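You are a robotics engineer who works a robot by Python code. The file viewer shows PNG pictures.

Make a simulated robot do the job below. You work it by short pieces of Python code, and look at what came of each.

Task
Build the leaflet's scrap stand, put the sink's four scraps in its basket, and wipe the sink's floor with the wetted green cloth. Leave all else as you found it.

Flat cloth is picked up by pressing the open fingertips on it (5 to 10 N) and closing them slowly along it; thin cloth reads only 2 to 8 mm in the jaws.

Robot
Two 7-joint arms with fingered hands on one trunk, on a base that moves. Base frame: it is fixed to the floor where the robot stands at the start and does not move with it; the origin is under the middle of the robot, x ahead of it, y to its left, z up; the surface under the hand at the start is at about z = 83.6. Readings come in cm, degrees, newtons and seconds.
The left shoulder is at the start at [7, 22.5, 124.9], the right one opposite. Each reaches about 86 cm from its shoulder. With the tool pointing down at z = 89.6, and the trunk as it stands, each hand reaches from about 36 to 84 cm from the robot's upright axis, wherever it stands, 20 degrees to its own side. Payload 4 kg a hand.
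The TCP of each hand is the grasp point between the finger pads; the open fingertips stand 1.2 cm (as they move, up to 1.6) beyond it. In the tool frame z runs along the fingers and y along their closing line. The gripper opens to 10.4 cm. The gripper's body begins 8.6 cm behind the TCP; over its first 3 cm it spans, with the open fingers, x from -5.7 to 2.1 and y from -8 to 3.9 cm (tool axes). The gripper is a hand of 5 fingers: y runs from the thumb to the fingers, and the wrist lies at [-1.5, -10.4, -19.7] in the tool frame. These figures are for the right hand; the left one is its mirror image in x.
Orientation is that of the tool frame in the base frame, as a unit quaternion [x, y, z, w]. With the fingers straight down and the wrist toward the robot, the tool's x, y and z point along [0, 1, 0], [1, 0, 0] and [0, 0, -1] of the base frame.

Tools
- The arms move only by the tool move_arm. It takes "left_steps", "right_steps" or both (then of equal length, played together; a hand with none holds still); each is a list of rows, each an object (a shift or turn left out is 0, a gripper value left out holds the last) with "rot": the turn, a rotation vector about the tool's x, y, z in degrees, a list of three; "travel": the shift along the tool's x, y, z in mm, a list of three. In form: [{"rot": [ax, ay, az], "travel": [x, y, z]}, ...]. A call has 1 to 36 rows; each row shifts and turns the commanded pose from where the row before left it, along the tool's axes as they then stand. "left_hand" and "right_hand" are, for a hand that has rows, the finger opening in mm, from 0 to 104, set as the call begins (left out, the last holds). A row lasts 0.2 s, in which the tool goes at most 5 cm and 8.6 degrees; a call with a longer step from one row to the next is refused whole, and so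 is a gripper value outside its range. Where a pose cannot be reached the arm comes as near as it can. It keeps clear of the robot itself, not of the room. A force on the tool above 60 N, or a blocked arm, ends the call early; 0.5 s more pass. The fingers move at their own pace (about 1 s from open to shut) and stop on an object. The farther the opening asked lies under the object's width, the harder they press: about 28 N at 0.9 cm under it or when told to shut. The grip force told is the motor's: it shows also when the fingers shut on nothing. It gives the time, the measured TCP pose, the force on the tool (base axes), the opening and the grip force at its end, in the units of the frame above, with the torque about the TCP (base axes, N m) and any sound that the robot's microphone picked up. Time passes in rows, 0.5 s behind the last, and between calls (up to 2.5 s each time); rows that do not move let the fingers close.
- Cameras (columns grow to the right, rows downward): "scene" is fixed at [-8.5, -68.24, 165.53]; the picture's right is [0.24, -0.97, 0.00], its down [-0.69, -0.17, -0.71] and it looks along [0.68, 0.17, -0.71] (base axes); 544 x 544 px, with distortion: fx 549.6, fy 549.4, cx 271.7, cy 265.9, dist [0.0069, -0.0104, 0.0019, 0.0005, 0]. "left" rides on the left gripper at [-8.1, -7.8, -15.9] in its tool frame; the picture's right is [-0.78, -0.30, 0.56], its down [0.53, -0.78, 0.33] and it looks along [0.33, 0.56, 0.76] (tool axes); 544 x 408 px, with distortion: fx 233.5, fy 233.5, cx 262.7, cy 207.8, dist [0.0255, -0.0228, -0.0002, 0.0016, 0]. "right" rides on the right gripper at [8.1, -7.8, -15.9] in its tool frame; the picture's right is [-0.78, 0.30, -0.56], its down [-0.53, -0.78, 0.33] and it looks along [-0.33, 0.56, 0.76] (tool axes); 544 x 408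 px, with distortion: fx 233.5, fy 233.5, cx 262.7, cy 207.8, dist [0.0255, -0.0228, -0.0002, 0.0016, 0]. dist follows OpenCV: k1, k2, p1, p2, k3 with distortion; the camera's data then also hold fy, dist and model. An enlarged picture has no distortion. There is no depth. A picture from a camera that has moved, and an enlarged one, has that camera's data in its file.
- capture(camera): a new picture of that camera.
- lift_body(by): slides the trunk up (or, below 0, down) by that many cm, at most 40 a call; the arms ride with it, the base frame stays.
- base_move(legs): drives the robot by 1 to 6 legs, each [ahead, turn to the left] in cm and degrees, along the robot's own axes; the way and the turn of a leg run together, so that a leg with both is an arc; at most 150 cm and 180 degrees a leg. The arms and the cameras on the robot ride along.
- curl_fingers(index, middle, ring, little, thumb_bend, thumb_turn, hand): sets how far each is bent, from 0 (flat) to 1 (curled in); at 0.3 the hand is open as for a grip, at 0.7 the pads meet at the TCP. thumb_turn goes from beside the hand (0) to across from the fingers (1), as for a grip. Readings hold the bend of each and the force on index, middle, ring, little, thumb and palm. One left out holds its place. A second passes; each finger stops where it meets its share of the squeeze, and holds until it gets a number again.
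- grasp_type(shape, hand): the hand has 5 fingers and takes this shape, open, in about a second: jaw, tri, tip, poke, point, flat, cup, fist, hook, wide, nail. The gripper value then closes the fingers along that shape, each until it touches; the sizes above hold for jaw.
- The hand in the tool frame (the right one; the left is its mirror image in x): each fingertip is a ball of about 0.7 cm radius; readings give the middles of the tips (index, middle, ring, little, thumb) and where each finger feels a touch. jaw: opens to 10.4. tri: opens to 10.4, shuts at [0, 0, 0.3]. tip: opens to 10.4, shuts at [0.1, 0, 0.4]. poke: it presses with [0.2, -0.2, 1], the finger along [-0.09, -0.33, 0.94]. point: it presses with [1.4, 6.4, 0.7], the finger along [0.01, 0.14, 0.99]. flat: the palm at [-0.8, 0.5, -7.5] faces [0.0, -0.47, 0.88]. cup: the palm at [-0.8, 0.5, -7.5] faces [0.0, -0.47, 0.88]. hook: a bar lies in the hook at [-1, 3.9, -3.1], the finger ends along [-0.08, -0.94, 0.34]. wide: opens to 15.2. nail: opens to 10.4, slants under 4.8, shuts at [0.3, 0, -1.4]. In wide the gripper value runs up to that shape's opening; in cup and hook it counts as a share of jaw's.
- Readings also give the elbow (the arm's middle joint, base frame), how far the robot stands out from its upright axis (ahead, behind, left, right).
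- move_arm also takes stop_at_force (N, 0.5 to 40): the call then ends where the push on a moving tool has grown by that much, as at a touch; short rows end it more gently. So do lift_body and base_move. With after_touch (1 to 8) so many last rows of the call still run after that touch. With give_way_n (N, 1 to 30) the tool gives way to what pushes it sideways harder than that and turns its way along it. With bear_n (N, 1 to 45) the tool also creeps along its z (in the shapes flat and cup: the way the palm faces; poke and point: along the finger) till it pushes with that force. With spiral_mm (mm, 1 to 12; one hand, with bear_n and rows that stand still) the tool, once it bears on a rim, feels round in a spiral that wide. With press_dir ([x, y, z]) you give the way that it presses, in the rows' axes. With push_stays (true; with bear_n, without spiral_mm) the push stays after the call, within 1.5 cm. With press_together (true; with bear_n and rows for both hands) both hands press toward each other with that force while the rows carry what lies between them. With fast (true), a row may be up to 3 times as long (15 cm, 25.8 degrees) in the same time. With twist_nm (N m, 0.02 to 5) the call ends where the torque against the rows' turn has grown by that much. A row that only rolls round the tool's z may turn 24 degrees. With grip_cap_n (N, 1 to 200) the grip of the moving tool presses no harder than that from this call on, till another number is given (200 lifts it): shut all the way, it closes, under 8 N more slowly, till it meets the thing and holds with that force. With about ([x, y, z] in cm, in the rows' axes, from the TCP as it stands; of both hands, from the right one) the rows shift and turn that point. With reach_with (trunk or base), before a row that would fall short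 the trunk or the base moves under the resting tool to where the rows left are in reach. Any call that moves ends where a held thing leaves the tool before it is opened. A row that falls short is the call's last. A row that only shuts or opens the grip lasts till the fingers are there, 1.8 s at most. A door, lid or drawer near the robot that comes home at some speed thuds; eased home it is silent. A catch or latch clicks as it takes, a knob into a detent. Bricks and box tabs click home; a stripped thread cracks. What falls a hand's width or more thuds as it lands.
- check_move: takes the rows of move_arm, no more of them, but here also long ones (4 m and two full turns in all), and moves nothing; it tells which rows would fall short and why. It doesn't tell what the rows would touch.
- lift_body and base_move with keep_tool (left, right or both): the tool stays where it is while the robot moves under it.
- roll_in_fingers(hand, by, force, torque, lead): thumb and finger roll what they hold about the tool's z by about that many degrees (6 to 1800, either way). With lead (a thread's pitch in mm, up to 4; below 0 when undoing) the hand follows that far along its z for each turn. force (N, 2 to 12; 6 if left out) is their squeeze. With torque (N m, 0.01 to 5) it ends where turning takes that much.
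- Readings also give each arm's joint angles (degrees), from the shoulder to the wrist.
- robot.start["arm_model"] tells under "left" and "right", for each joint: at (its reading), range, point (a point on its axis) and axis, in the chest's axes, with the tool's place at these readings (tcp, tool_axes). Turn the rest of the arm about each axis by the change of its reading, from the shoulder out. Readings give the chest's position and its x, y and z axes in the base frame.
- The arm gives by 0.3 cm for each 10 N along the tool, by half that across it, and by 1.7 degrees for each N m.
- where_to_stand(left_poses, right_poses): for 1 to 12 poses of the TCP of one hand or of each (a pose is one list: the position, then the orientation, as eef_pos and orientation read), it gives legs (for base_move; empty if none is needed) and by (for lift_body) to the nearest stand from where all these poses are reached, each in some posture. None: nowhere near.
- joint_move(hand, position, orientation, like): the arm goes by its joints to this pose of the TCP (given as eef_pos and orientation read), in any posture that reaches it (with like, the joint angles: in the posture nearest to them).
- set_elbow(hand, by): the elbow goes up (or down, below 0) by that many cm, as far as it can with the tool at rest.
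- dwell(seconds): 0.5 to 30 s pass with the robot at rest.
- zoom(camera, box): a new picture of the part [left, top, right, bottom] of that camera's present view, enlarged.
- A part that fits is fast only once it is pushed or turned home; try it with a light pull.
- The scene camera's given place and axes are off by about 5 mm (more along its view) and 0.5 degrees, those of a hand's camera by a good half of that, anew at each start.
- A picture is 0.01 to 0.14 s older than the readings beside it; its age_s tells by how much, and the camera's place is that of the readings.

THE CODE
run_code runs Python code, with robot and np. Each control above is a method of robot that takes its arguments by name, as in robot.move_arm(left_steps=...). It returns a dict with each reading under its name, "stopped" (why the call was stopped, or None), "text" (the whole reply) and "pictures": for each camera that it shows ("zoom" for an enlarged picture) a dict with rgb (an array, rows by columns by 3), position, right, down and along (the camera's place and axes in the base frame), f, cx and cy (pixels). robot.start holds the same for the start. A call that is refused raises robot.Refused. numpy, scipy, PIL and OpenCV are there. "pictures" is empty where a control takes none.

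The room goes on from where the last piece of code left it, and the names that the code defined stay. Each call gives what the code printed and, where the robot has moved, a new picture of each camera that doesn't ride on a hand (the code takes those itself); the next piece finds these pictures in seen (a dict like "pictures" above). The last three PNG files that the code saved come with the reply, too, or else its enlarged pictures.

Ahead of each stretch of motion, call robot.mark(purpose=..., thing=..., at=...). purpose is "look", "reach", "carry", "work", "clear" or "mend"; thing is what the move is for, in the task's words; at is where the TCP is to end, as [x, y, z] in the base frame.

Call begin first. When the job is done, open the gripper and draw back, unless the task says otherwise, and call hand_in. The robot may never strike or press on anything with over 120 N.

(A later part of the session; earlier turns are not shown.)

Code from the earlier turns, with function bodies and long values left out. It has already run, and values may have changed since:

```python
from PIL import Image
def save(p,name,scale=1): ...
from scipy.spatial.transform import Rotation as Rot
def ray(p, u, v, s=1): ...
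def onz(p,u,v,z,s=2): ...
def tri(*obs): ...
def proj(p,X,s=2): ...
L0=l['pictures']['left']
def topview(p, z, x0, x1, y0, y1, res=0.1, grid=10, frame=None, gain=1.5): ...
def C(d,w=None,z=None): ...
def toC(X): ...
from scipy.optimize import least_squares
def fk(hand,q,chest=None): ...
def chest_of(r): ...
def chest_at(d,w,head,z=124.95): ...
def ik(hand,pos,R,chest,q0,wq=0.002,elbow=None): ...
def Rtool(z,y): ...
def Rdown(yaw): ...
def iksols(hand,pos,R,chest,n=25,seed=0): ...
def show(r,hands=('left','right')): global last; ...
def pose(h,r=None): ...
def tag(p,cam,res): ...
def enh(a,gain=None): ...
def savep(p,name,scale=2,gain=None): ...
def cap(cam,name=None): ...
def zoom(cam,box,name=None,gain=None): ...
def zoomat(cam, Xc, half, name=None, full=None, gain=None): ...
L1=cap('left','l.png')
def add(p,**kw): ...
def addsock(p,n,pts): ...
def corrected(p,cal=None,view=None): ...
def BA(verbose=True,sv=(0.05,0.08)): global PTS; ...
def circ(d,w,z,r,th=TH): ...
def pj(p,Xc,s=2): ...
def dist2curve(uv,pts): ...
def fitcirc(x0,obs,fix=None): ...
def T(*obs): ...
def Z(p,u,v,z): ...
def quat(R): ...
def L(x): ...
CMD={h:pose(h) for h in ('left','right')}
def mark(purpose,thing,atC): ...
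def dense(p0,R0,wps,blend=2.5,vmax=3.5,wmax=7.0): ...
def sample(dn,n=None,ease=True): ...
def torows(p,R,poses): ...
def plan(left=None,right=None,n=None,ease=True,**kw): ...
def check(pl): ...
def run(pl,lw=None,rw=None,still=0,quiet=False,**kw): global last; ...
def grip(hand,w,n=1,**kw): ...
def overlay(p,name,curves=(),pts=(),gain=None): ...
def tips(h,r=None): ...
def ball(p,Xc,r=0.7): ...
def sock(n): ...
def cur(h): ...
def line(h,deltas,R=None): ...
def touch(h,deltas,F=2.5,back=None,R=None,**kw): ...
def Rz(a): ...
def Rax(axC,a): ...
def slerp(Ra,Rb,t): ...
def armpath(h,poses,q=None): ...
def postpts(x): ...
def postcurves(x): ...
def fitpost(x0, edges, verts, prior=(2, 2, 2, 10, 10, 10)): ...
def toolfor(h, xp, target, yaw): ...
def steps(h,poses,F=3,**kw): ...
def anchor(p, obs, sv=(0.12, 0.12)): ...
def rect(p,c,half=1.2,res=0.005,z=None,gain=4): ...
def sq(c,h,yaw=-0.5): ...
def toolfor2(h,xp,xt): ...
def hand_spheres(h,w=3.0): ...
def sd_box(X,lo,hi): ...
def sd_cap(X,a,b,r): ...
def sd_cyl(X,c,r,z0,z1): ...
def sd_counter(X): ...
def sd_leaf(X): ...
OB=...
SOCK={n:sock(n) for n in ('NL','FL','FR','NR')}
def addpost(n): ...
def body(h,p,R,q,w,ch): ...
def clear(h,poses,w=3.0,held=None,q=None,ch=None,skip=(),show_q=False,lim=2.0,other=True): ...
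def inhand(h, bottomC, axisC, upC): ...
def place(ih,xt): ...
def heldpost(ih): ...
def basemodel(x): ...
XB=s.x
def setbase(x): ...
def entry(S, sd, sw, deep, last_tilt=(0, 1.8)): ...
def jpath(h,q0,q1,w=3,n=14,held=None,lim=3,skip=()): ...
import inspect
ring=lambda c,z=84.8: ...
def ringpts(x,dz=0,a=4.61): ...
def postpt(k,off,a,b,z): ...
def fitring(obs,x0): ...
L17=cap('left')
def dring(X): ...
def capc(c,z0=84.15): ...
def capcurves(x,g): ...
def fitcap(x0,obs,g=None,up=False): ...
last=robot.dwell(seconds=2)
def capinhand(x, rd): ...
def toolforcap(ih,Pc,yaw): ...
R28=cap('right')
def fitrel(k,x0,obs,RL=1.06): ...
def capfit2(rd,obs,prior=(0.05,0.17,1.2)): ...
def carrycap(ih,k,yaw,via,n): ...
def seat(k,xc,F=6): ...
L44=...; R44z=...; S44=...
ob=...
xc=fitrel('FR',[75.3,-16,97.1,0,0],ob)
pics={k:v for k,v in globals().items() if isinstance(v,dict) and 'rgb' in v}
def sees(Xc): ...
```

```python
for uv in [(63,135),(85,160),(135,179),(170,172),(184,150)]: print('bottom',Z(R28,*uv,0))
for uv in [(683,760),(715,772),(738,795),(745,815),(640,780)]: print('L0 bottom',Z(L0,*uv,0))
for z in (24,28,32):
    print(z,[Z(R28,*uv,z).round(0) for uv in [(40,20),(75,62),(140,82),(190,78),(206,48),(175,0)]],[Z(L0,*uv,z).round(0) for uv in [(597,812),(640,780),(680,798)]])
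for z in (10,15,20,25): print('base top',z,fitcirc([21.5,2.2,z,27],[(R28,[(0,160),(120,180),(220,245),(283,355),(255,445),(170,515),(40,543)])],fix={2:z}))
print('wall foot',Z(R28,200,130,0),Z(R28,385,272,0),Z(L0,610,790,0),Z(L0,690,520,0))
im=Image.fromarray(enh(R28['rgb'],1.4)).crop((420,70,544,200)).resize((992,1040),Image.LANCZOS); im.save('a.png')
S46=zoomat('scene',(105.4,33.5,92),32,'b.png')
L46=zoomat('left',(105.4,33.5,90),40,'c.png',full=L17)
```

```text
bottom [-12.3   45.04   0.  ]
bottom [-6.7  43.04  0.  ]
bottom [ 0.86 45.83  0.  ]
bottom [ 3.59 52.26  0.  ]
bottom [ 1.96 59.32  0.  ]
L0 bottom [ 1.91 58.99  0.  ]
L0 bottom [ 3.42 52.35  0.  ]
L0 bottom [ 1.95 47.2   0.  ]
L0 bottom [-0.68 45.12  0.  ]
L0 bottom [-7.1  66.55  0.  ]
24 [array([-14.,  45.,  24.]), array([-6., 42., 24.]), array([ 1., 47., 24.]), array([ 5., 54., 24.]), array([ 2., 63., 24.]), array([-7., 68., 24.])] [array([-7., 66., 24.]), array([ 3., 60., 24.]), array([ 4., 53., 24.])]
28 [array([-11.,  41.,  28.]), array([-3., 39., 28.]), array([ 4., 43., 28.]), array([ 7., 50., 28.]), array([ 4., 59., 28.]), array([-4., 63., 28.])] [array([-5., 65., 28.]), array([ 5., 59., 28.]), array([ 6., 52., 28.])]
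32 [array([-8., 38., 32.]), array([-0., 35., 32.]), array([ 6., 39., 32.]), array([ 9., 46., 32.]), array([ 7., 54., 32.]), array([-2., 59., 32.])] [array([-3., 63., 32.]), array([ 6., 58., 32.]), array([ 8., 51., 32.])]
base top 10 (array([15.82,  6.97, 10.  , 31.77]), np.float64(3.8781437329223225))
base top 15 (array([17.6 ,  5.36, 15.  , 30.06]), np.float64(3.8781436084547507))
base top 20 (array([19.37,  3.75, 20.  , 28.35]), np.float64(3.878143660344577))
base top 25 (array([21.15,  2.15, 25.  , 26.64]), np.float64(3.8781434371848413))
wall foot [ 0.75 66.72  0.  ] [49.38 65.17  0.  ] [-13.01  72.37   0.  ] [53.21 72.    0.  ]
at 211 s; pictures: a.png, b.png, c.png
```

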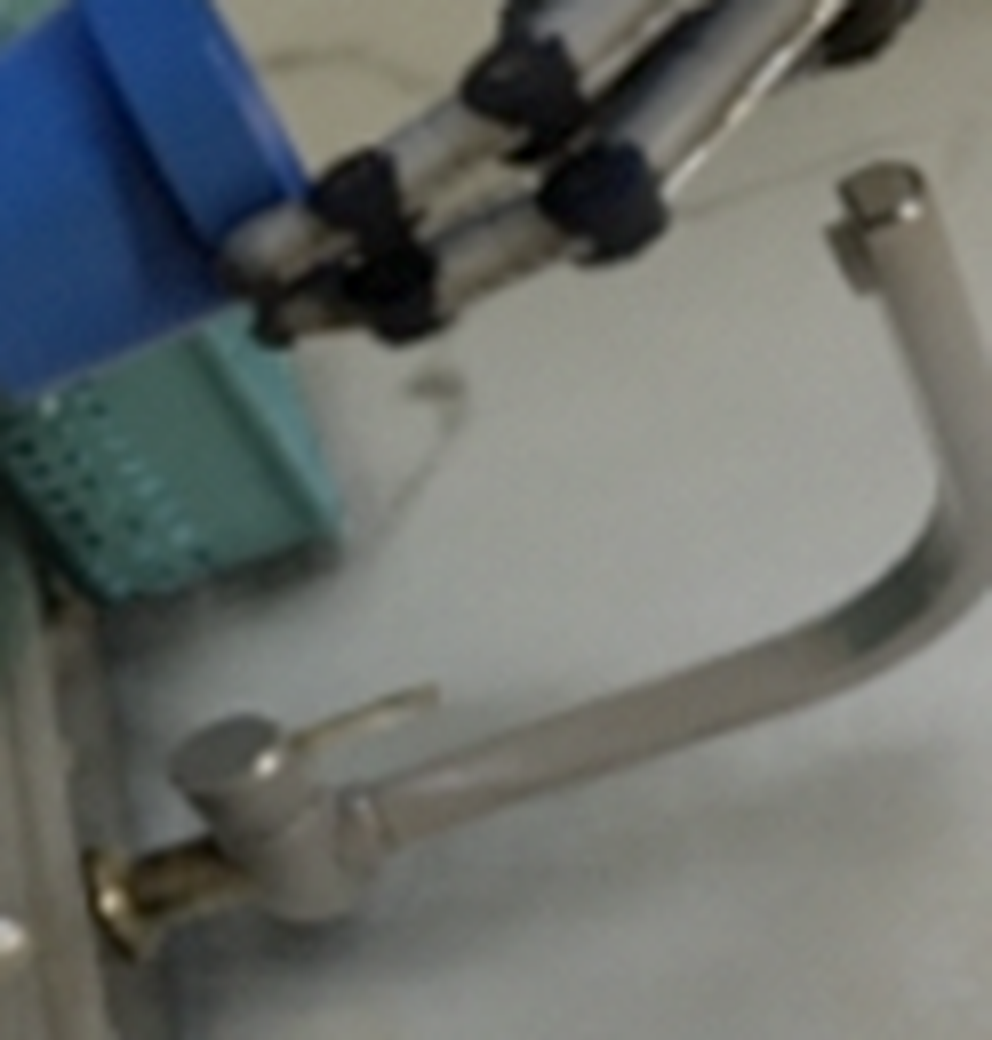

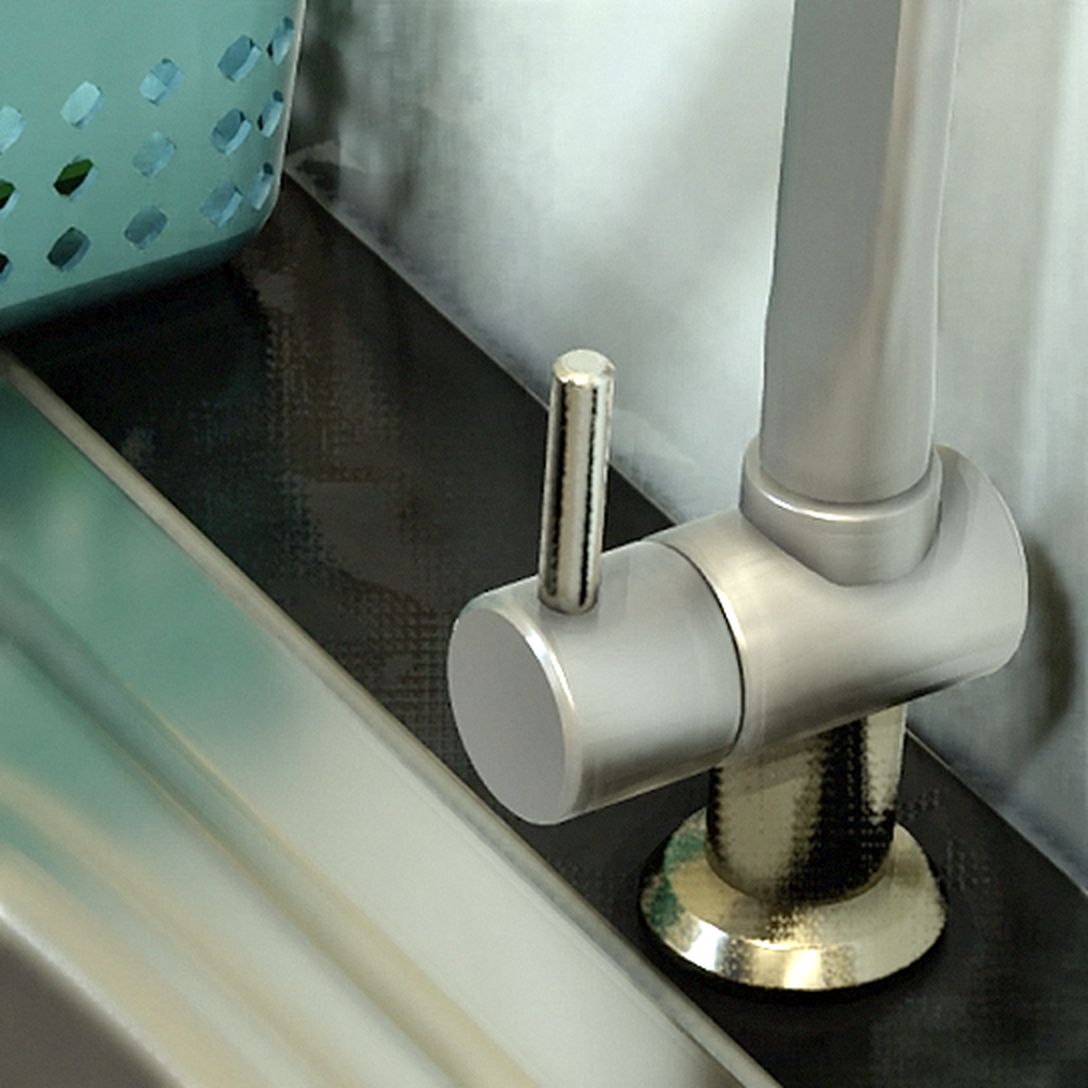

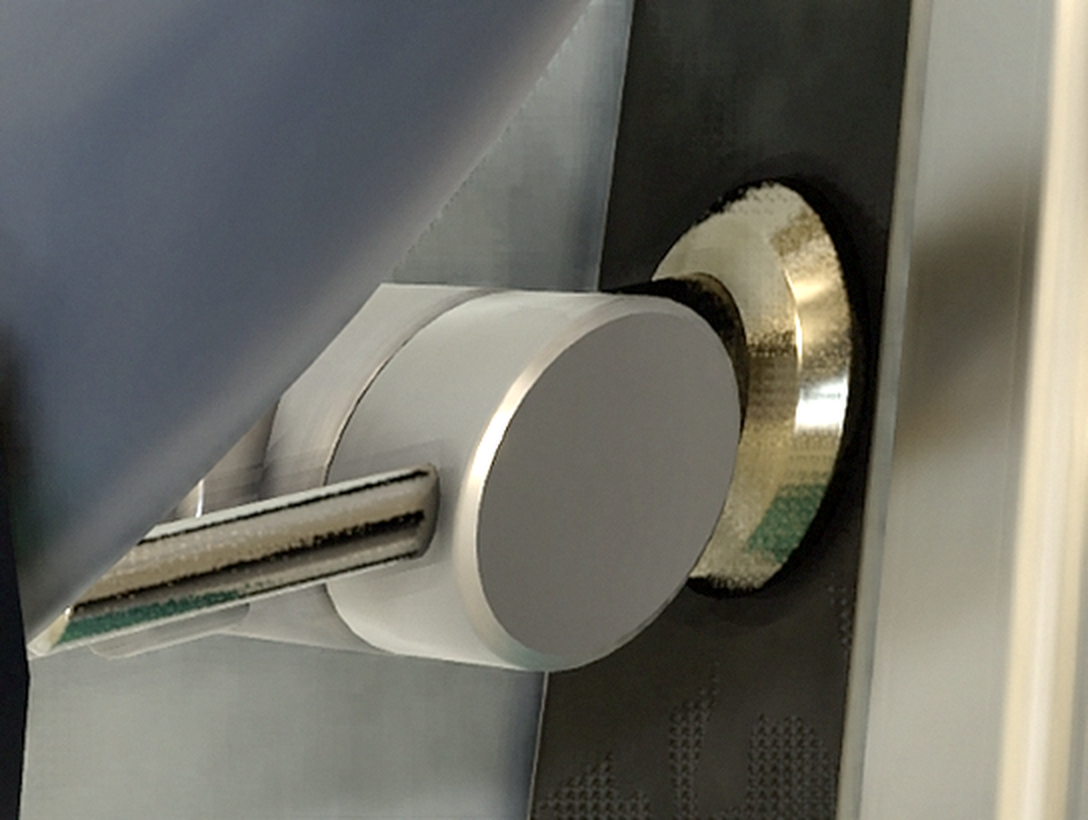

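```python
p0,R0=CMD['right']; pL,RL0=CMD['left']
RB_=Rdown(-90)
sv=dict(CMD); CMD['right']=(p0+np.array([0,0,2.9]),R0)
pl=plan(right=[((73.5,-20,102),R0),((69,-30,105),Rdown(32)),((66,-35,106),Rdown(35))],
        left=[((75.3,17,102),slerp(RL0,RB_,0.15)),((73,5,104.5),slerp(RL0,RB_,0.55)),((71,-7.5,104.5),RB_),((XB[0],XB[1],102.3),RB_)],n=14)
heldb=[[3.2*np.cos(a),3.2*np.sin(a),5.1,0.3] for a in np.arange(0,6.28,0.5)]
clear('right',pl['right'],w=2.8,show_q=4,lim=3)
clear('left',pl['left'],w=9,held=heldb,show_q=3,lim=3,other=False)
# hand-to-hand distance along the path
ch=chest_of(last); ql=np.array(last['left_joint angles']); qr=np.array(last['right_joint angles']); dm=[]
for (a,Ra),(b,Rb_) in zip(pl['left'],pl['right']):
    ql=ik('left',a,Ra,ch,ql,wq=0.01)[0]; qr=ik('right',b,Rb_,ch,qr,wq=0.01)[0]
    X1,r1,_,_=body('left',a,Ra,ql,9,ch); X2,r2,_,_=body('right',b,Rb_,qr,2.8,ch)
    dm.append((np.linalg.norm(X1[:,None]-X2[None],axis=2)-r1[:,None]-r2[None]).min())
print(np.round(dm,1))
CMD.update(sv)
```

```text
0 [ 74.9 -16.7  99.7] [ 20.  46. -16. 121.  44. -78.  16.] 0.0 0.0 elb [ 43. -41. 106.]
4 [ 72.4 -22.5 102.7] [ 12.  55.  -3. 123.  57. -77.  11.] 0.0 0.0 elb [ 40. -45. 109.]
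8 [ 69.5 -28.8 104.6] [ -1.  60.  16. 121.  71. -79.  -3.] 0.0 0.0 elb [ 36. -47. 111.]
12 [ 66.2 -34.6 105.9] [-11.  57.  35. 119.  79. -87. -17.] 0.0 0.0 elb [ 32. -47. 110.]
13 [ 66. -35. 106.] [-11.  56.  36. 118.  80. -88. -18.] 0.0 0.0 elb [ 32. -47. 110.]
clearances<3: {('postFR', 'tip'): (2.3, 0), ('ring', 'tip'): (1.6, 0)}
0 [75.9 21.2 99.5] [ 64.  38. -64.  85.  94. -70. -44.] 0.0 0.0 elb [ 48.  47. 116.]
3 [ 74.6  13.6 102.7] [ 68.  31. -65.  88.  91. -71. -35.] 0.0 0.0 elb [ 51.  44. 117.]
6 [ 73.    5.2 104.4] [ 71.  21. -68.  88.  89. -71. -29.] 0.0 0.0 elb [ 54.  39. 117.]
9 [ 71.7  -3.4 104.5] [ 73.   9. -71.  82.  87. -70. -27.] 0.0 0.0 elb [ 57.  33. 118.]
12 [ 70.8 -10.9 102.6] [ 72.  -2. -73.  73.  84. -67. -28.] 0.0 0.0 elb [ 57.  26. 117.]
13 [ 70.7 -11.5 102.3] [ 72.  -3. -74.  72.  84. -67. -28.] 0.0 0.0 elb [ 57.  26. 117.]
clearances<3: {('postFL', 'held'): (2.1, 11), ('ring', 'held'): (1.3, 11), ('postNL', 'held'): (2.2, 11), ('postFR', 'held'): (2.6, 13), ('postNR', 'held'): (2.5, 13)}
[28.9 27.9 26.7 25.4 24.2 22.9 21.6 20.3 19.  17.7 16.3 15.3 14.7 14.6]
at 211 s; pictures: none, as the robot has not moved
```

```python
mark('clear','cap',toC(p0)+np.array([0,0,2.9]))
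r=run(line('right',[(0,0,0.15),(0,0,0.15),(0,0,1.0),(0,0,1.6)]),rw=30)
mark('carry','basket',(XB[0],XB[1],97.5))
pl=plan(right=[((73.5,-20,102),R0),((69,-30,105),Rdown(32)),((66,-35,106),Rdown(35))],
        left=[((75.3,17,102),slerp(RL0,RB_,0.15)),((73,5,104.5),slerp(RL0,RB_,0.55)),((71,-7.5,104.5),RB_),((XB[0],XB[1],102.3),RB_)],n=14)
r=run(pl)
R47=cap('right'); L47=cap('left')
R47z=zoomat('right',(XB[0],XB[1],98),75,'a.png',full=R47)
S47=zoomat('scene',(XB[0],XB[1],98),50,'b.png')
L47z=zoomat('left',(XB[0],XB[1],98),110,'c.png',full=L47)
```

```text
t 211.9 stopped None base [16.76, -13.58, -38.7] chest [17.05, -13.02, 126.92]
right C [ 75.25 -16.09  99.27] y [0.91 0.42 0.07] z [ 0.07  0.02 -1.  ] F [0.07 0.49 0.3 ] T [ 0.03  0.01 -0.03] w 2.91 g 0.0 ff [0.1, 0.1, 0.0, 0.1, 0.1, 0.0]
   q [20.2, 44.5, -16.8, 119.9, 42.4, -77.9, 16.3] elbow [ 43.36 -39.94 105.23]
   >> left_touch: [[-0.78, 4.37, -0.33], [0.79, 4.4, 0.3], -, -, [0.11, -4.7, -0.25]]
   >> right joints allow a turn about the tool's z of: [90.0, -200.0]
   err [ 0.15  0.13 -0.14] [ 0.13  0.09 -0.29] rows 4
t 215.2 stopped None base [16.76, -13.58, -38.7] chest [17.05, -13.13, 127.12]
left C [ 70.75 -11.43 102.21] y [ 0.   -1.    0.01] z [ 0.01 -0.01 -1.  ] F [-0.99 -1.13 -1.1 ] T [ 0.01 -0.02  0.02] w 8.73 g 10.2 ff [6.0, 2.8, 0.1, 0.1, 8.6, 0.0]
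   q [72.2, -2.6, -74.6, 73.2, 84.1, -65.7, -27.4] elbow [ 57.04  26.33 117.59]
right C [ 66.05 -35.02 105.97] y [ 0.82  0.57 -0.  ] z [-0.  0. -1.] F [ 0.14 -0.42  0.7 ] T [-0.02 -0.02  0.  ] w 2.99 g 0.1 ff [0.0, 0.1, 0.0, 0.1, 0.0, 0.1]
   q [-13.9, 58.2, 36.2, 118.4, 80.6, -84.8, -16.7] elbow [ 31.47 -47.49 111.09]
   >> left_touch: [[-0.78, 4.36, -0.26], [0.81, 4.41, 0.3], -, -, [0.15, -4.75, -0.18]]
   >> left joints allow a turn about the tool's z of: [40.0, -110.0]
   >> right joints allow a turn about the tool's z of: [90.0, -170.0]
   err [ 0.01  0.05 -0.09] [-0.34 -0.39  0.08] rows 14
   err [ 0.05 -0.02 -0.03] [ 0.13  0.22 -0.55] rows 14
at 215 s; pictures: scene, a.png, b.png, c.png
```

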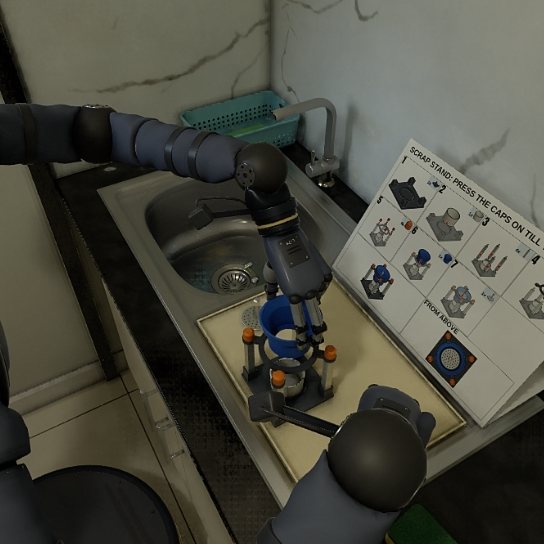

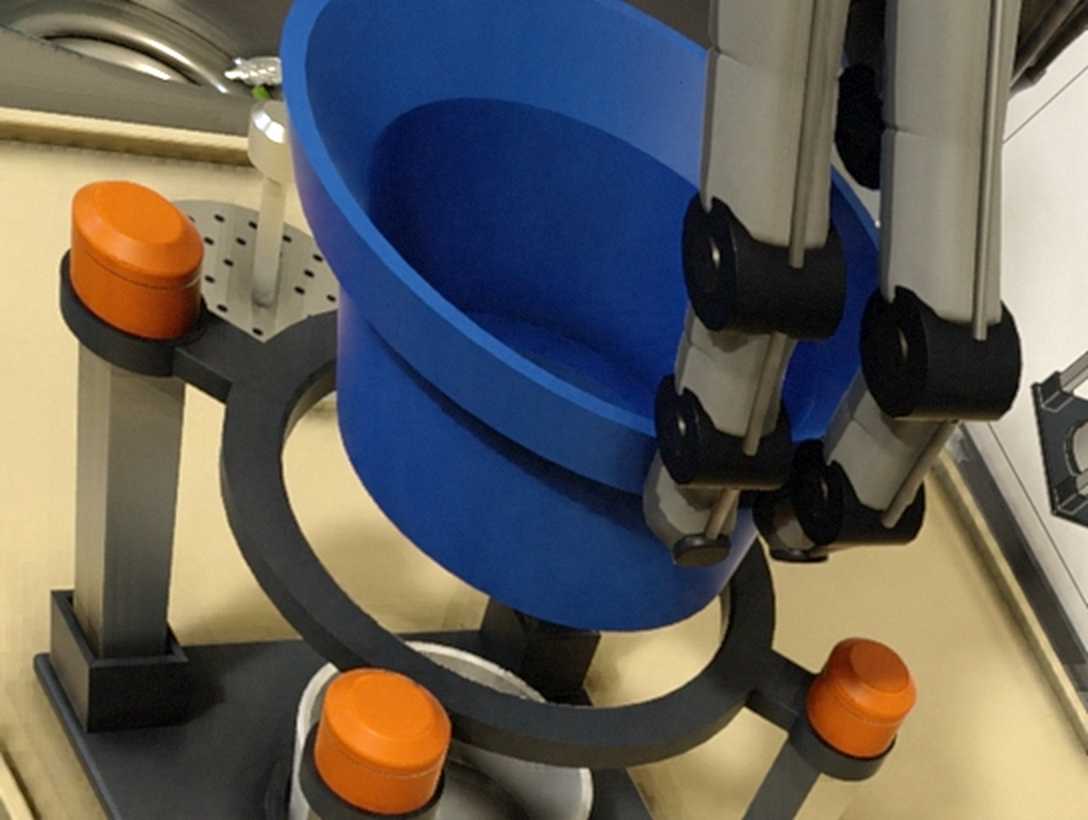

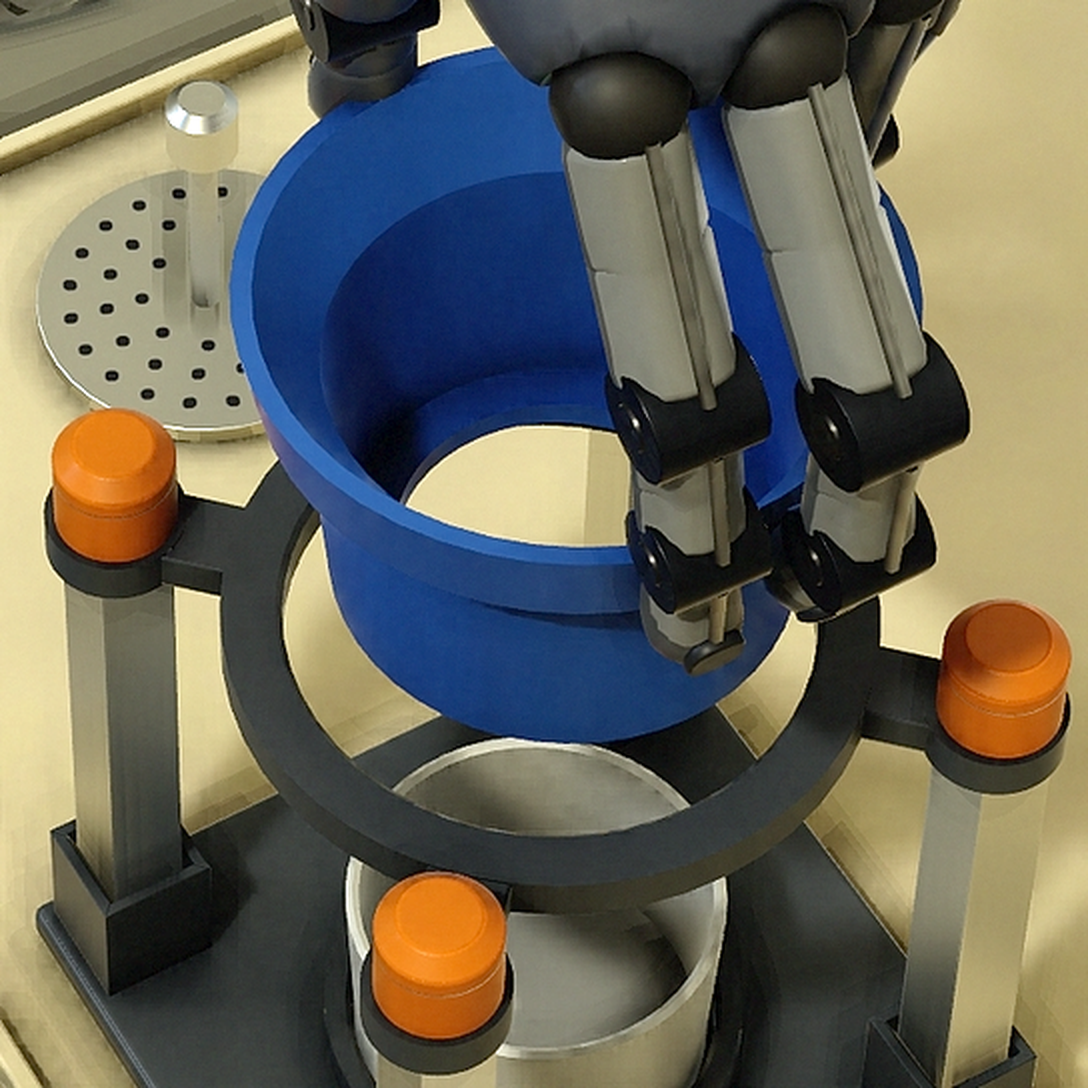

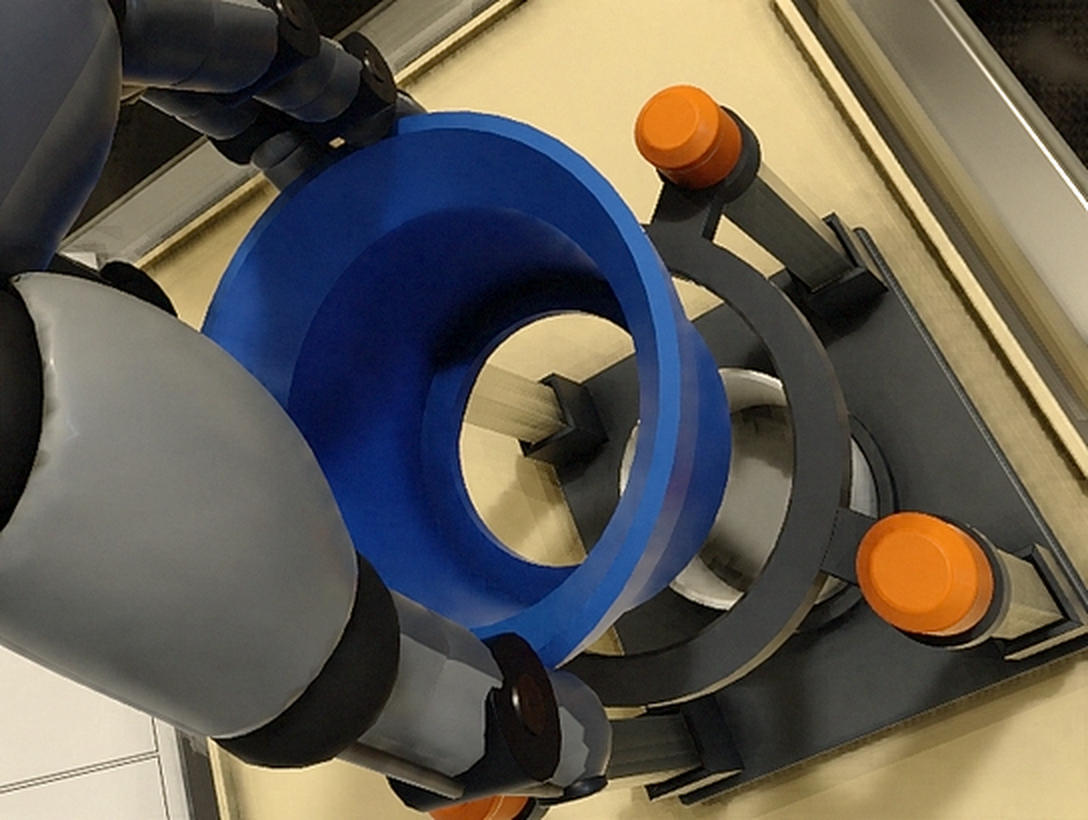

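```python
def bcurves(y):
    R=Rot.from_rotvec(np.radians([y[3],y[4],0])).as_matrix(); a=np.linspace(0,2*np.pi,361); o={}
    for k,(r_,z) in {'top':(y[5],0),'band':(y[5],-y[6]),'bot':(y[7],-y[8]),'hole':(y[9],-y[10])}.items():
        o[k]=np.array(y[:3])+np.c_[r_*np.cos(a),r_*np.sin(a),z+0*a]@R.T
    return o
ob=[(S47,'top',[(230,290),(255,190),(320,122),(490,48),(240,370),(290,455),(400,528),(540,562),(620,564),(922,300),(905,215)]),
(S47,'band',[(330,520),(420,580),(540,611),(630,613)]),(S47,'bot',[(345,620),(400,690),(490,730),(580,742),(680,722),(760,665)]),
(S47,'hole',[(420,462),(480,420),(560,407)]),
(R47z,'top',[(280,60),(295,150),(350,240),(440,325),(560,400),(650,435),(875,228)]),(R47z,'band',[(345,290),(430,375),(540,452),(640,495)]),(R47z,'bot',[(345,440),(400,520),(500,595),(600,630),(690,615),(735,570)]),
(L47z,'top',[(204,330),(250,230),(330,162),(450,112),(540,128),(620,200),(670,310),(680,420),(660,520),(610,610)]),(L47z,'bot',[(712,350),(731,430),(715,520),(672,582)]),
(L47z,'hole',[(447,440),(470,365),(530,313),(465,520),(520,570)])]
def f(y):
    cv=bcurves(y); return np.concatenate([dist2curve(pj(p,cv[k]),np.array(pts,float)) for p,k,pts in ob])
s=least_squares(f,[70.7,-11.4,102.7,0,0,4.7,1,3.36,5.8,2.4,5.5],loss='soft_l1',f_scale=2); yb=s.x; print(yb.round(2),np.abs(s.fun).max())
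cv=bcurves(yb); print('bottom centre',cv['bot'][:-1].mean(0))
xr_,e=fitcirc([XB[0],XB[1],95.62,4.8],[(S47,[(220,600),(240,700),(310,790),(400,850),(560,887),(700,855),(810,770),(870,660)]),(R47z,[(221,440),(250,530),(330,635),(480,715),(600,738),(700,712),(765,640)]),(L47z,[(720,250),(800,325),(838,420),(835,510),(790,610),(710,680),(640,706)])]); print(xr_,e)
overlay(S47,'a.png',list(cv.values())+[circ(XB[0],XB[1],95.62,4.8),circ(XB[0],XB[1],95.62,3.87)])
print(tips('left'))
```

```text
[ 71.01 -11.33 102.4   -1.67   0.73   4.73   0.94   3.41   5.45   2.65   5.52] 8.061173472276916
bottom centre [ 70.94 -11.49  96.95]
[ 70.73 -11.34  95.53   4.68] 8.558959909034929
[[ 69.86 -16.25 101.81]
 [ 71.7  -16.41 101.87]
 [ 73.2  -10.89 108.71]
 [ 74.37 -10.92 109.2 ]
 [ 70.74  -6.21 101.88]]
at 215 s; pictures: a.png
```

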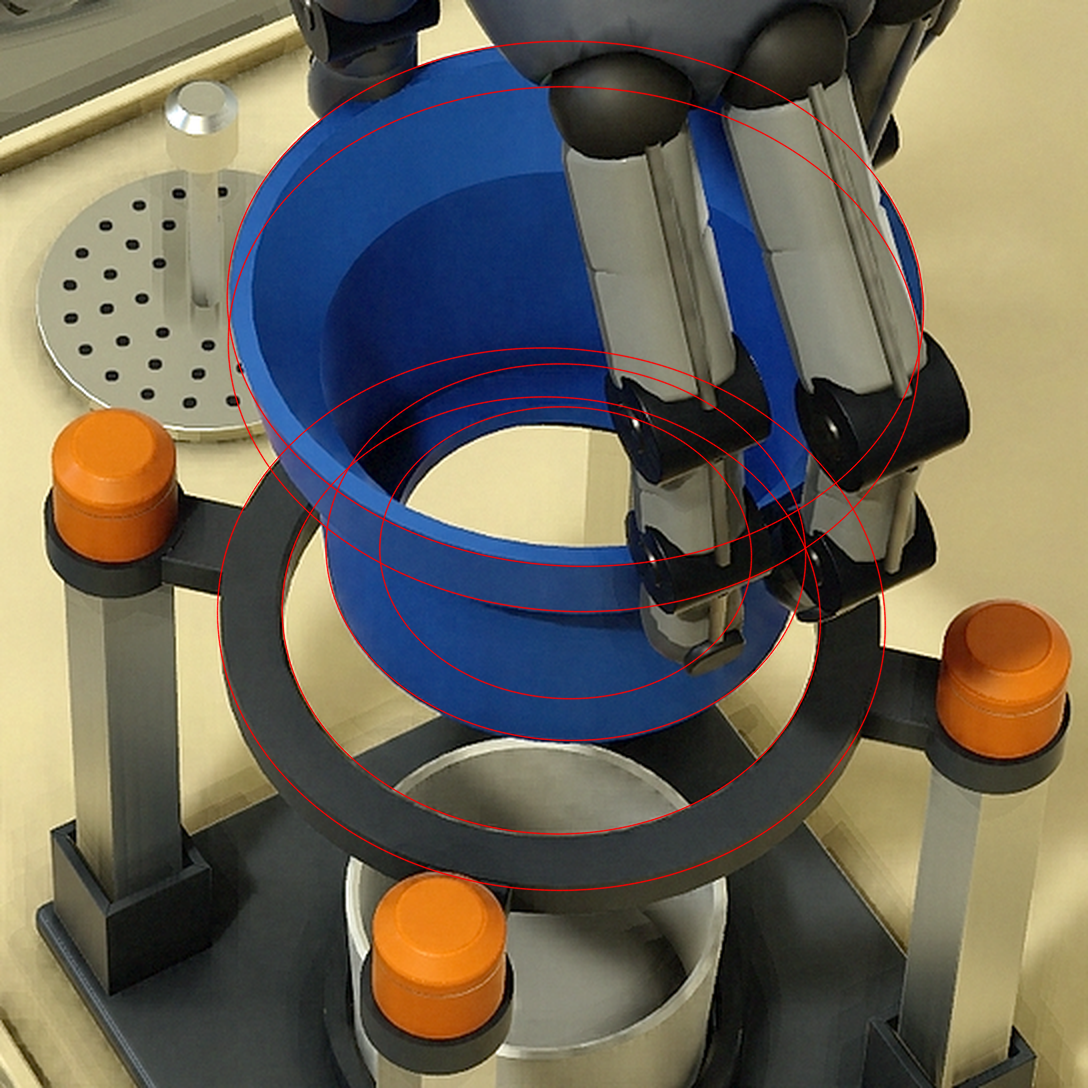

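```python
xp=[*yb[:5],0]
ps=[toolfor2('left',xp,[70.72,-11.45,z,0,0,0]) for z in (101.8,101.2,100.6,100,99.4,98.8,98.3,97.9,97.6,97.3,97.0,96.7,96.4)]
r=steps('left',ps,F=3)
print(tips('left'))
R48z=zoomat('right',(XB[0],XB[1],96),75,'a.png',full=R47)
S48=zoomat('scene',(XB[0],XB[1],96),50,'b.png')
```

```text
t 218.7 stopped stopped in row 13 (left hand): the force on the tool changed by as much as was asked; the commanded pose now lies on the row's line, as far along as the tool got base [16.76, -13.58, -38.7] chest [17.03, -12.97, 126.96]
left C [ 70.44 -11.62  96.79] y [-0.   -1.   -0.03] z [ 0.02  0.03 -1.  ] F [0.57 0.14 1.  ] T [-0.04 -0.   -0.01] w 8.73 g 10.4 ff [6.0, 2.9, 0.0, 0.0, 8.7, 0.0]
   q [72.9, -2.9, -84.8, 70.7, 87.2, -57.4, -28.5] elbow [ 57.41  25.99 117.53]
   >> left_touch: [[-0.78, 4.4, -0.31], [0.8, 4.4, 0.38], -, -, [0.0, -4.75, -0.22]]
   >> left joints allow a turn about the tool's z of: [40.0, -110.0]
   >> stopped in row 13 (left hand): the force on the tool changed by as much as was asked; the commanded pose now lies on the row's line, as far along as the tool got
   cmd [ 70.45 -11.6   96.79]
[[ 69.55 -16.42  96.23]
 [ 71.34 -16.55  96.24]
 [ 72.83 -11.3  103.33]
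 [ 73.99 -11.34 103.83]
 [ 70.29  -6.4   96.58]]
at 219 s; pictures: scene, a.png, b.png
```

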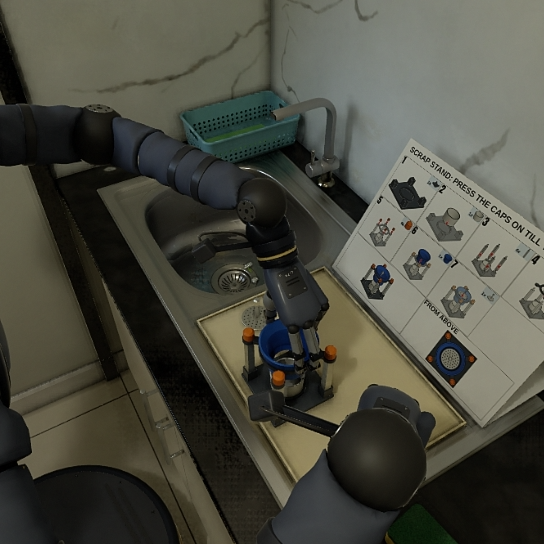

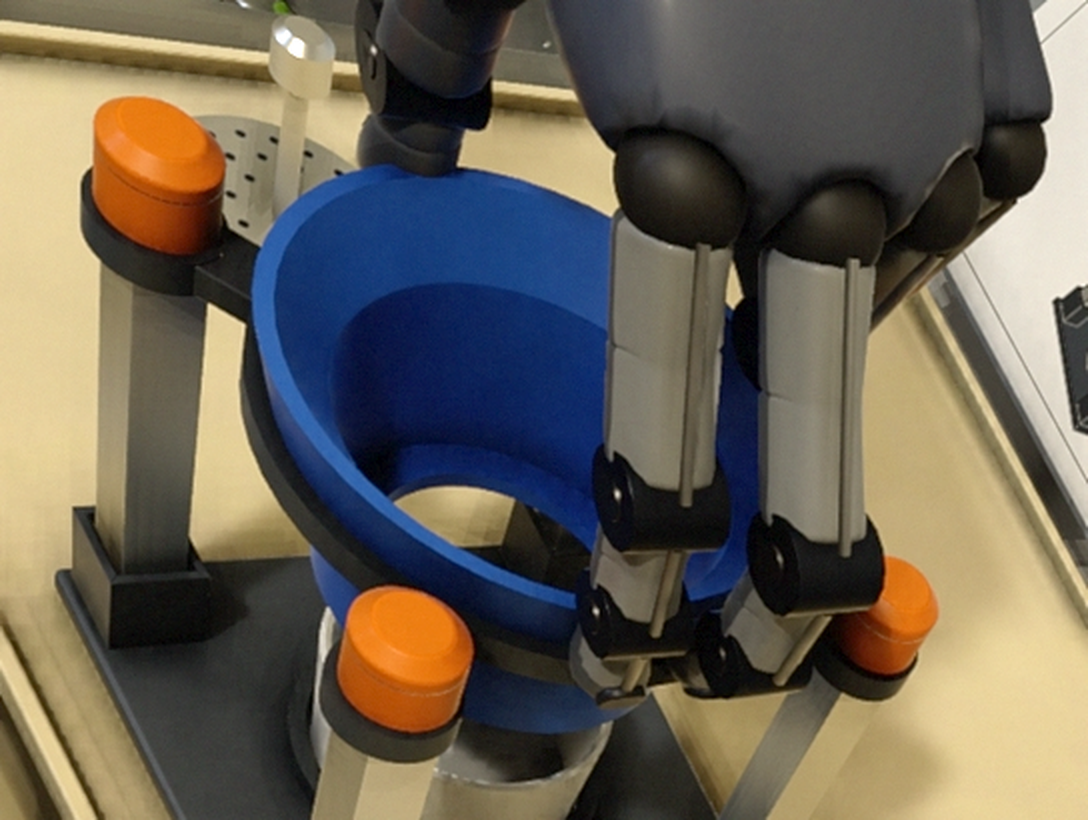

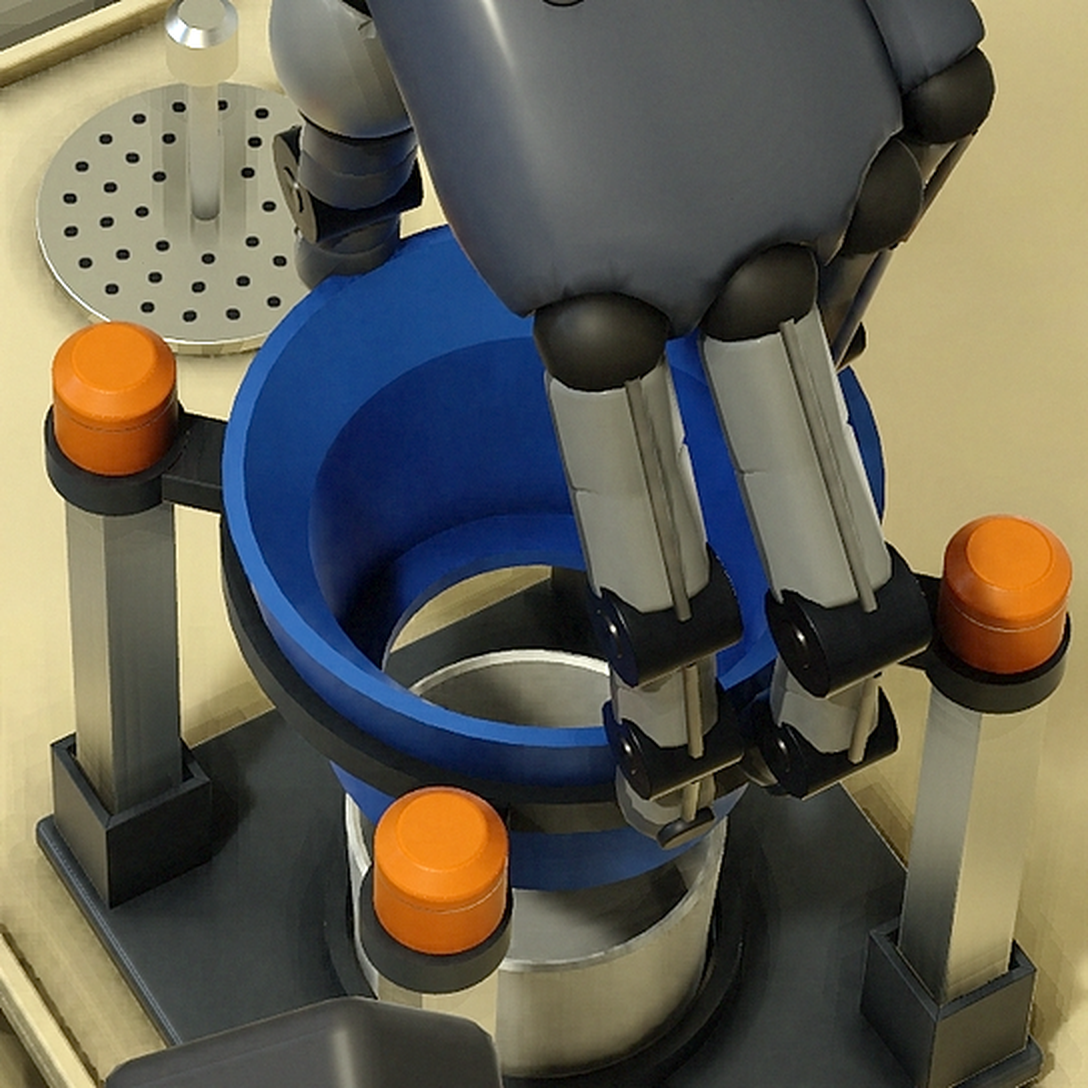

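```python
S49=zoomat('scene',(73.7,4.2,87),22,'a.png')
R49=zoomat('right',(73.7,4.2,87),30,'b.png',full=R47)
```

```text
at 219 s; pictures: a.png, b.png
```

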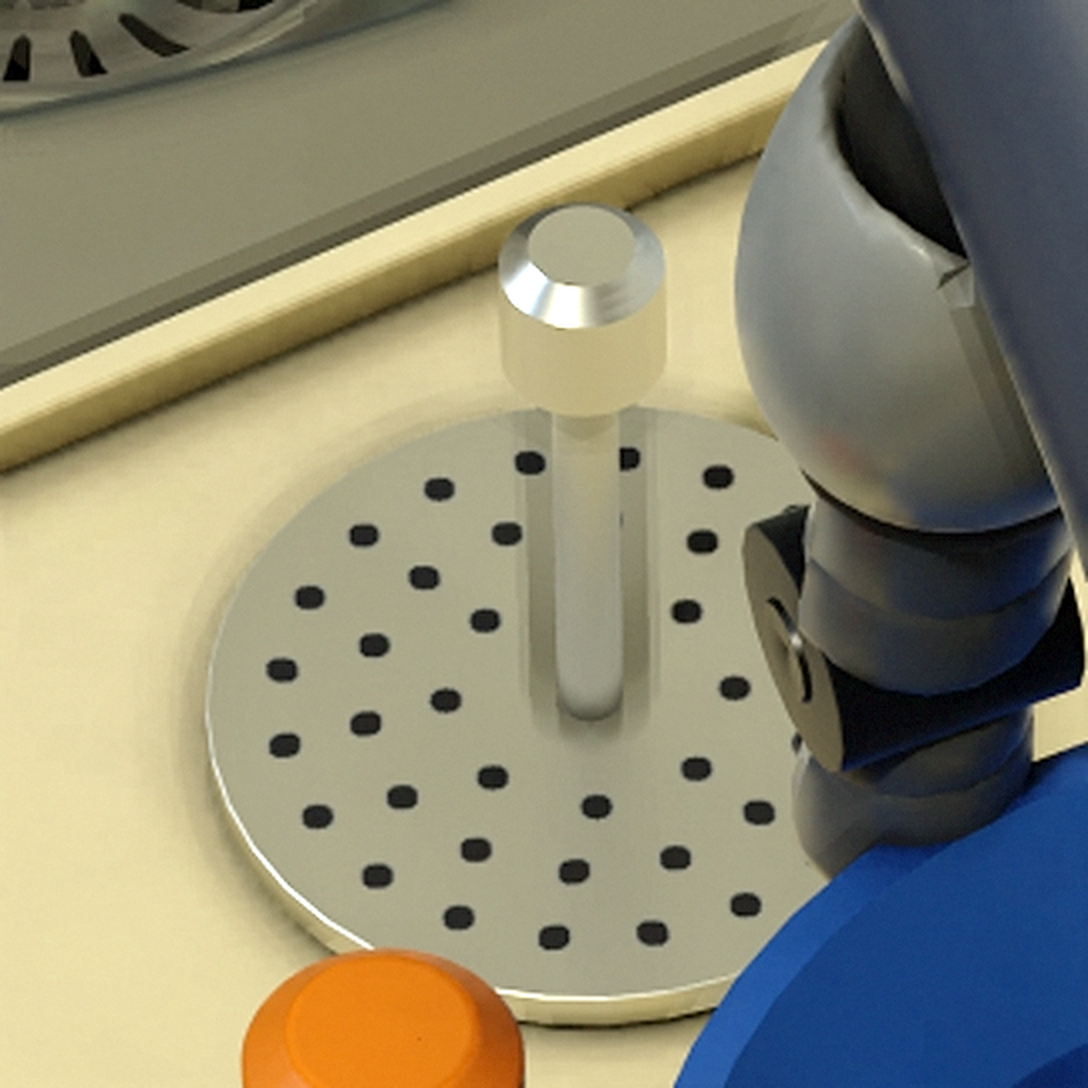

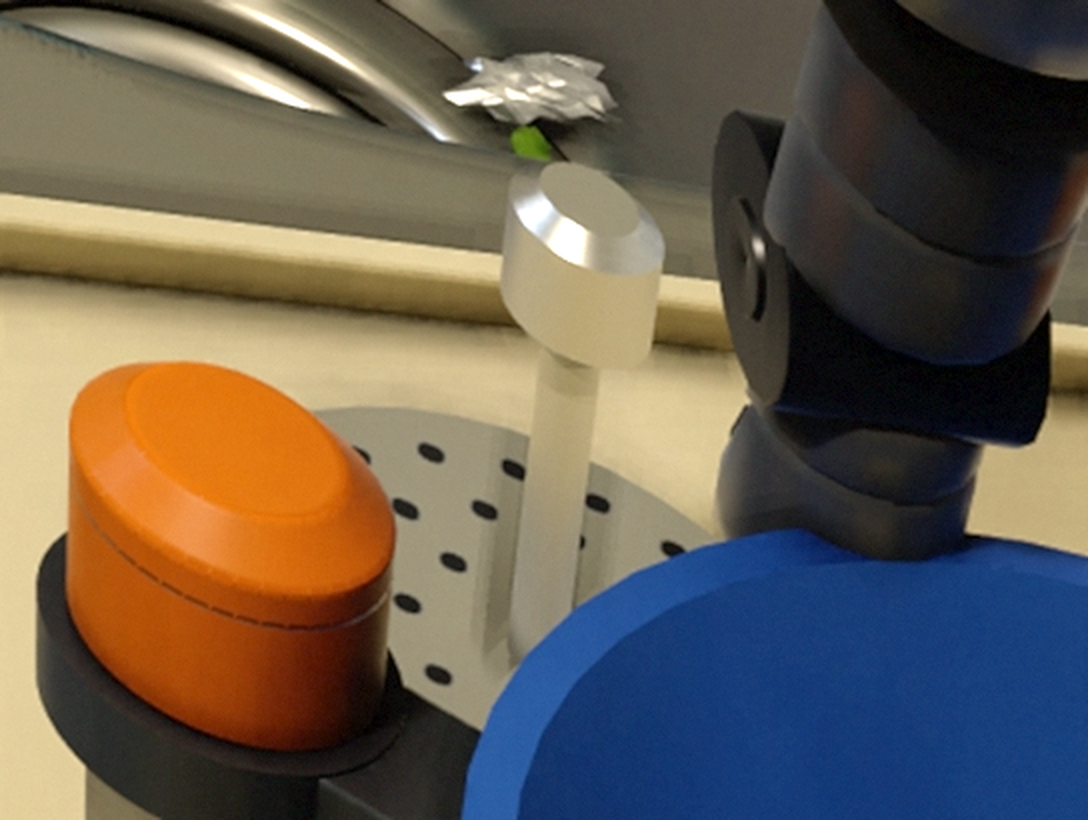

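```python
xd,e=fitcirc([73.7,4.2,84.5,2.9],[(S49,[(207,700),(240,570),(330,475),(480,412),(700,415),(235,820),(340,925),(560,996),(700,988)])],fix={2:84.5}); print(xd,e)
KN=T((S49,581,246),(R49,588,200)); print(KN,PTS['knob'])
from scipy.optimize import brentq
def zon(p,uv,c):
    s=least_squares(lambda z:pj(p,np.array([c[0],c[1],z[0]]))[0]-np.array(uv),[89.]); return s.x[0],s.fun
print(zon(S49,(581,246),xd))
print(fitcirc([*xd[:2],89.3,0.6],[(S49,[(500,265),(525,310),(582,329),(640,310),(666,265)])],fix={0:xd[0],1:xd[1]}),fitcirc([*xd[:2],88.3,0.6],[(S49,[(503,360),(530,400),(585,417),(640,398),(666,355)])],fix={0:xd[0],1:xd[1]}))
OB['basket']=lambda X:sd_cyl(X,[XB[0],XB[1]],4.73,91,96.7)
p0,R0=CMD['left']; RS_=Rdown(-72); GS=np.r_[xd[:2],0]-0.2*toC(RS_[:,1])
sv=dict(CMD); CMD['left']=(p0+np.array([0,0,2.6]),R0)
pl=plan(left=[((71,-7,100.3),slerp(R0,RS_,0.2)),((72.8,1.5,99.5),slerp(R0,RS_,0.75)),((GS[0],GS[1]+0.2,95.5),RS_),((GS[0],GS[1],91.3),RS_)],n=10)
clear('left',pl['left']+[(C(GS[0],GS[1],89.2),RS_)],w=2.6,show_q=3,lim=2.5,skip=('sieve',))
CMD.update(sv)
```

```text
[73.71  4.15 84.5   2.97] 4.811420191314061
(array([73.71,  4.15, 89.68]), [0.01, 0.01]) [73.71  4.12 89.6 ]
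(np.float64(89.67658615444971), array([-1.11,  0.03]))
(array([73.72,  4.14, 89.46,  0.62]), np.float64(1.9853169755037925)) (array([73.72,  4.14, 88.46,  0.61]), np.float64(1.4685790702287704))
0 [ 70.6 -10.8  99.6] [ 75.  -2. -83.  73.  88. -60. -27.] 0.0 0.0 elb [ 58.  27. 119.]
3 [71.9 -2.9 99.9] [ 75.  12. -82.  84.  87. -58. -21.] 0.0 0.0 elb [ 57.  34. 119.]
6 [73.4  3.7 96.5] [ 71.  21. -83.  88.  83. -54. -18.] 0.0 0.0 elb [ 54.  40. 117.]
9 [73.7  4.3 91.3] [ 67.  21. -85.  84.  81. -49. -21.] 0.0 0.0 elb [ 53.  39. 115.]
10 [73.7  4.3 89.2] [ 65.  21. -85.  82.  81. -47. -22.] 0.0 0.0 elb [ 53.  39. 114.]
clearances<2.5: {('basket', 'tip'): (1.6, 0), ('ring', 'tip'): (2.4, 3)}
at 219 s; pictures: none, as the robot has not moved
```

```python
mark('clear','basket',toC(p0)+np.array([0,0,2.6]))
r=run(line('left',[(0,0,0),(0,0,0),(0,0,0.3),(0,0,0.9),(0,0,1.4)]),lw=104)
mark('reach','sieve',(GS[0],GS[1],89.2))
pl=plan(left=[((71,-7,100.3),slerp(R0,RS_,0.2)),((72.8,1.5,99.5),slerp(R0,RS_,0.75)),((GS[0],GS[1]+0.2,95.5),RS_),((GS[0],GS[1],91.3),RS_)],n=10)
r=run(pl,lw=24)
print(tips('left'))
L50=cap('left')
L50z=zoomat('left',(*xd[:2],89),60,full=L50)
kn=lambda c,z0=84.5:[circ(c[0],c[1],z0,2.97),circ(c[0],c[1],z0+3.96,0.61),circ(c[0],c[1],z0+4.96,0.61)]
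overlay(L50z,'a.png',kn(xd),tips('left'))
S50=zoomat('scene',(XB[0],XB[1],96),50,'b.png')
R50z=zoomat('right',(XB[0],XB[1],96),75,'c.png',full=R47)
```

```text
t 220.9 stopped None base [16.76, -13.58, -38.7] chest [17.02, -12.98, 126.81]
left C [ 70.32 -11.5   99.4 ] y [ 0.   -1.   -0.03] z [ 0.02  0.03 -1.  ] F [ 0.42 -0.    0.1 ] T [-0.01  0.03 -0.01] w 10.39 g 0.0 ff [0.0, 0.1, 0.0, 0.1, 0.1, 0.0]
   q [77.3, -2.2, -86.3, 72.5, 90.9, -57.4, -26.7] elbow [ 57.83  26.45 119.83]
   >> left joints allow a turn about the tool's z of: [40.0, -110.0]
   err [-0.13  0.1   0.01] [-0.04 -0.21  0.07] rows 5
t 223.2 stopped None base [16.76, -13.59, -38.7] chest [16.96, -13.03, 126.75]
left C [73.5   4.34 91.03] y [ 0.31 -0.95  0.  ] z [ 0. -0. -1.] F [-0.78  0.07 -1.3 ] T [0.02 0.02 0.  ] w 2.46 g 0.0 ff [0.0, 0.1, 0.0, 0.0, 0.0, 0.1]
   q [69.6, 21.6, -89.3, 84.4, 83.9, -45.7, -20.3] elbow [ 53.8   39.53 116.12]
   >> left joints allow a turn about the tool's z of: [90.0, -180.0]
   err [-0.15  0.01 -0.27] [-0.26 -0.02 -0.18] rows 10
[[73.3   2.37 90.62]
 [74.88  2.67 90.79]
 [75.68  5.72 96.58]
 [76.65  6.2  97.18]
 [72.89  6.3  90.72]]
at 223 s; pictures: scene, a.png, b.png, c.png
```

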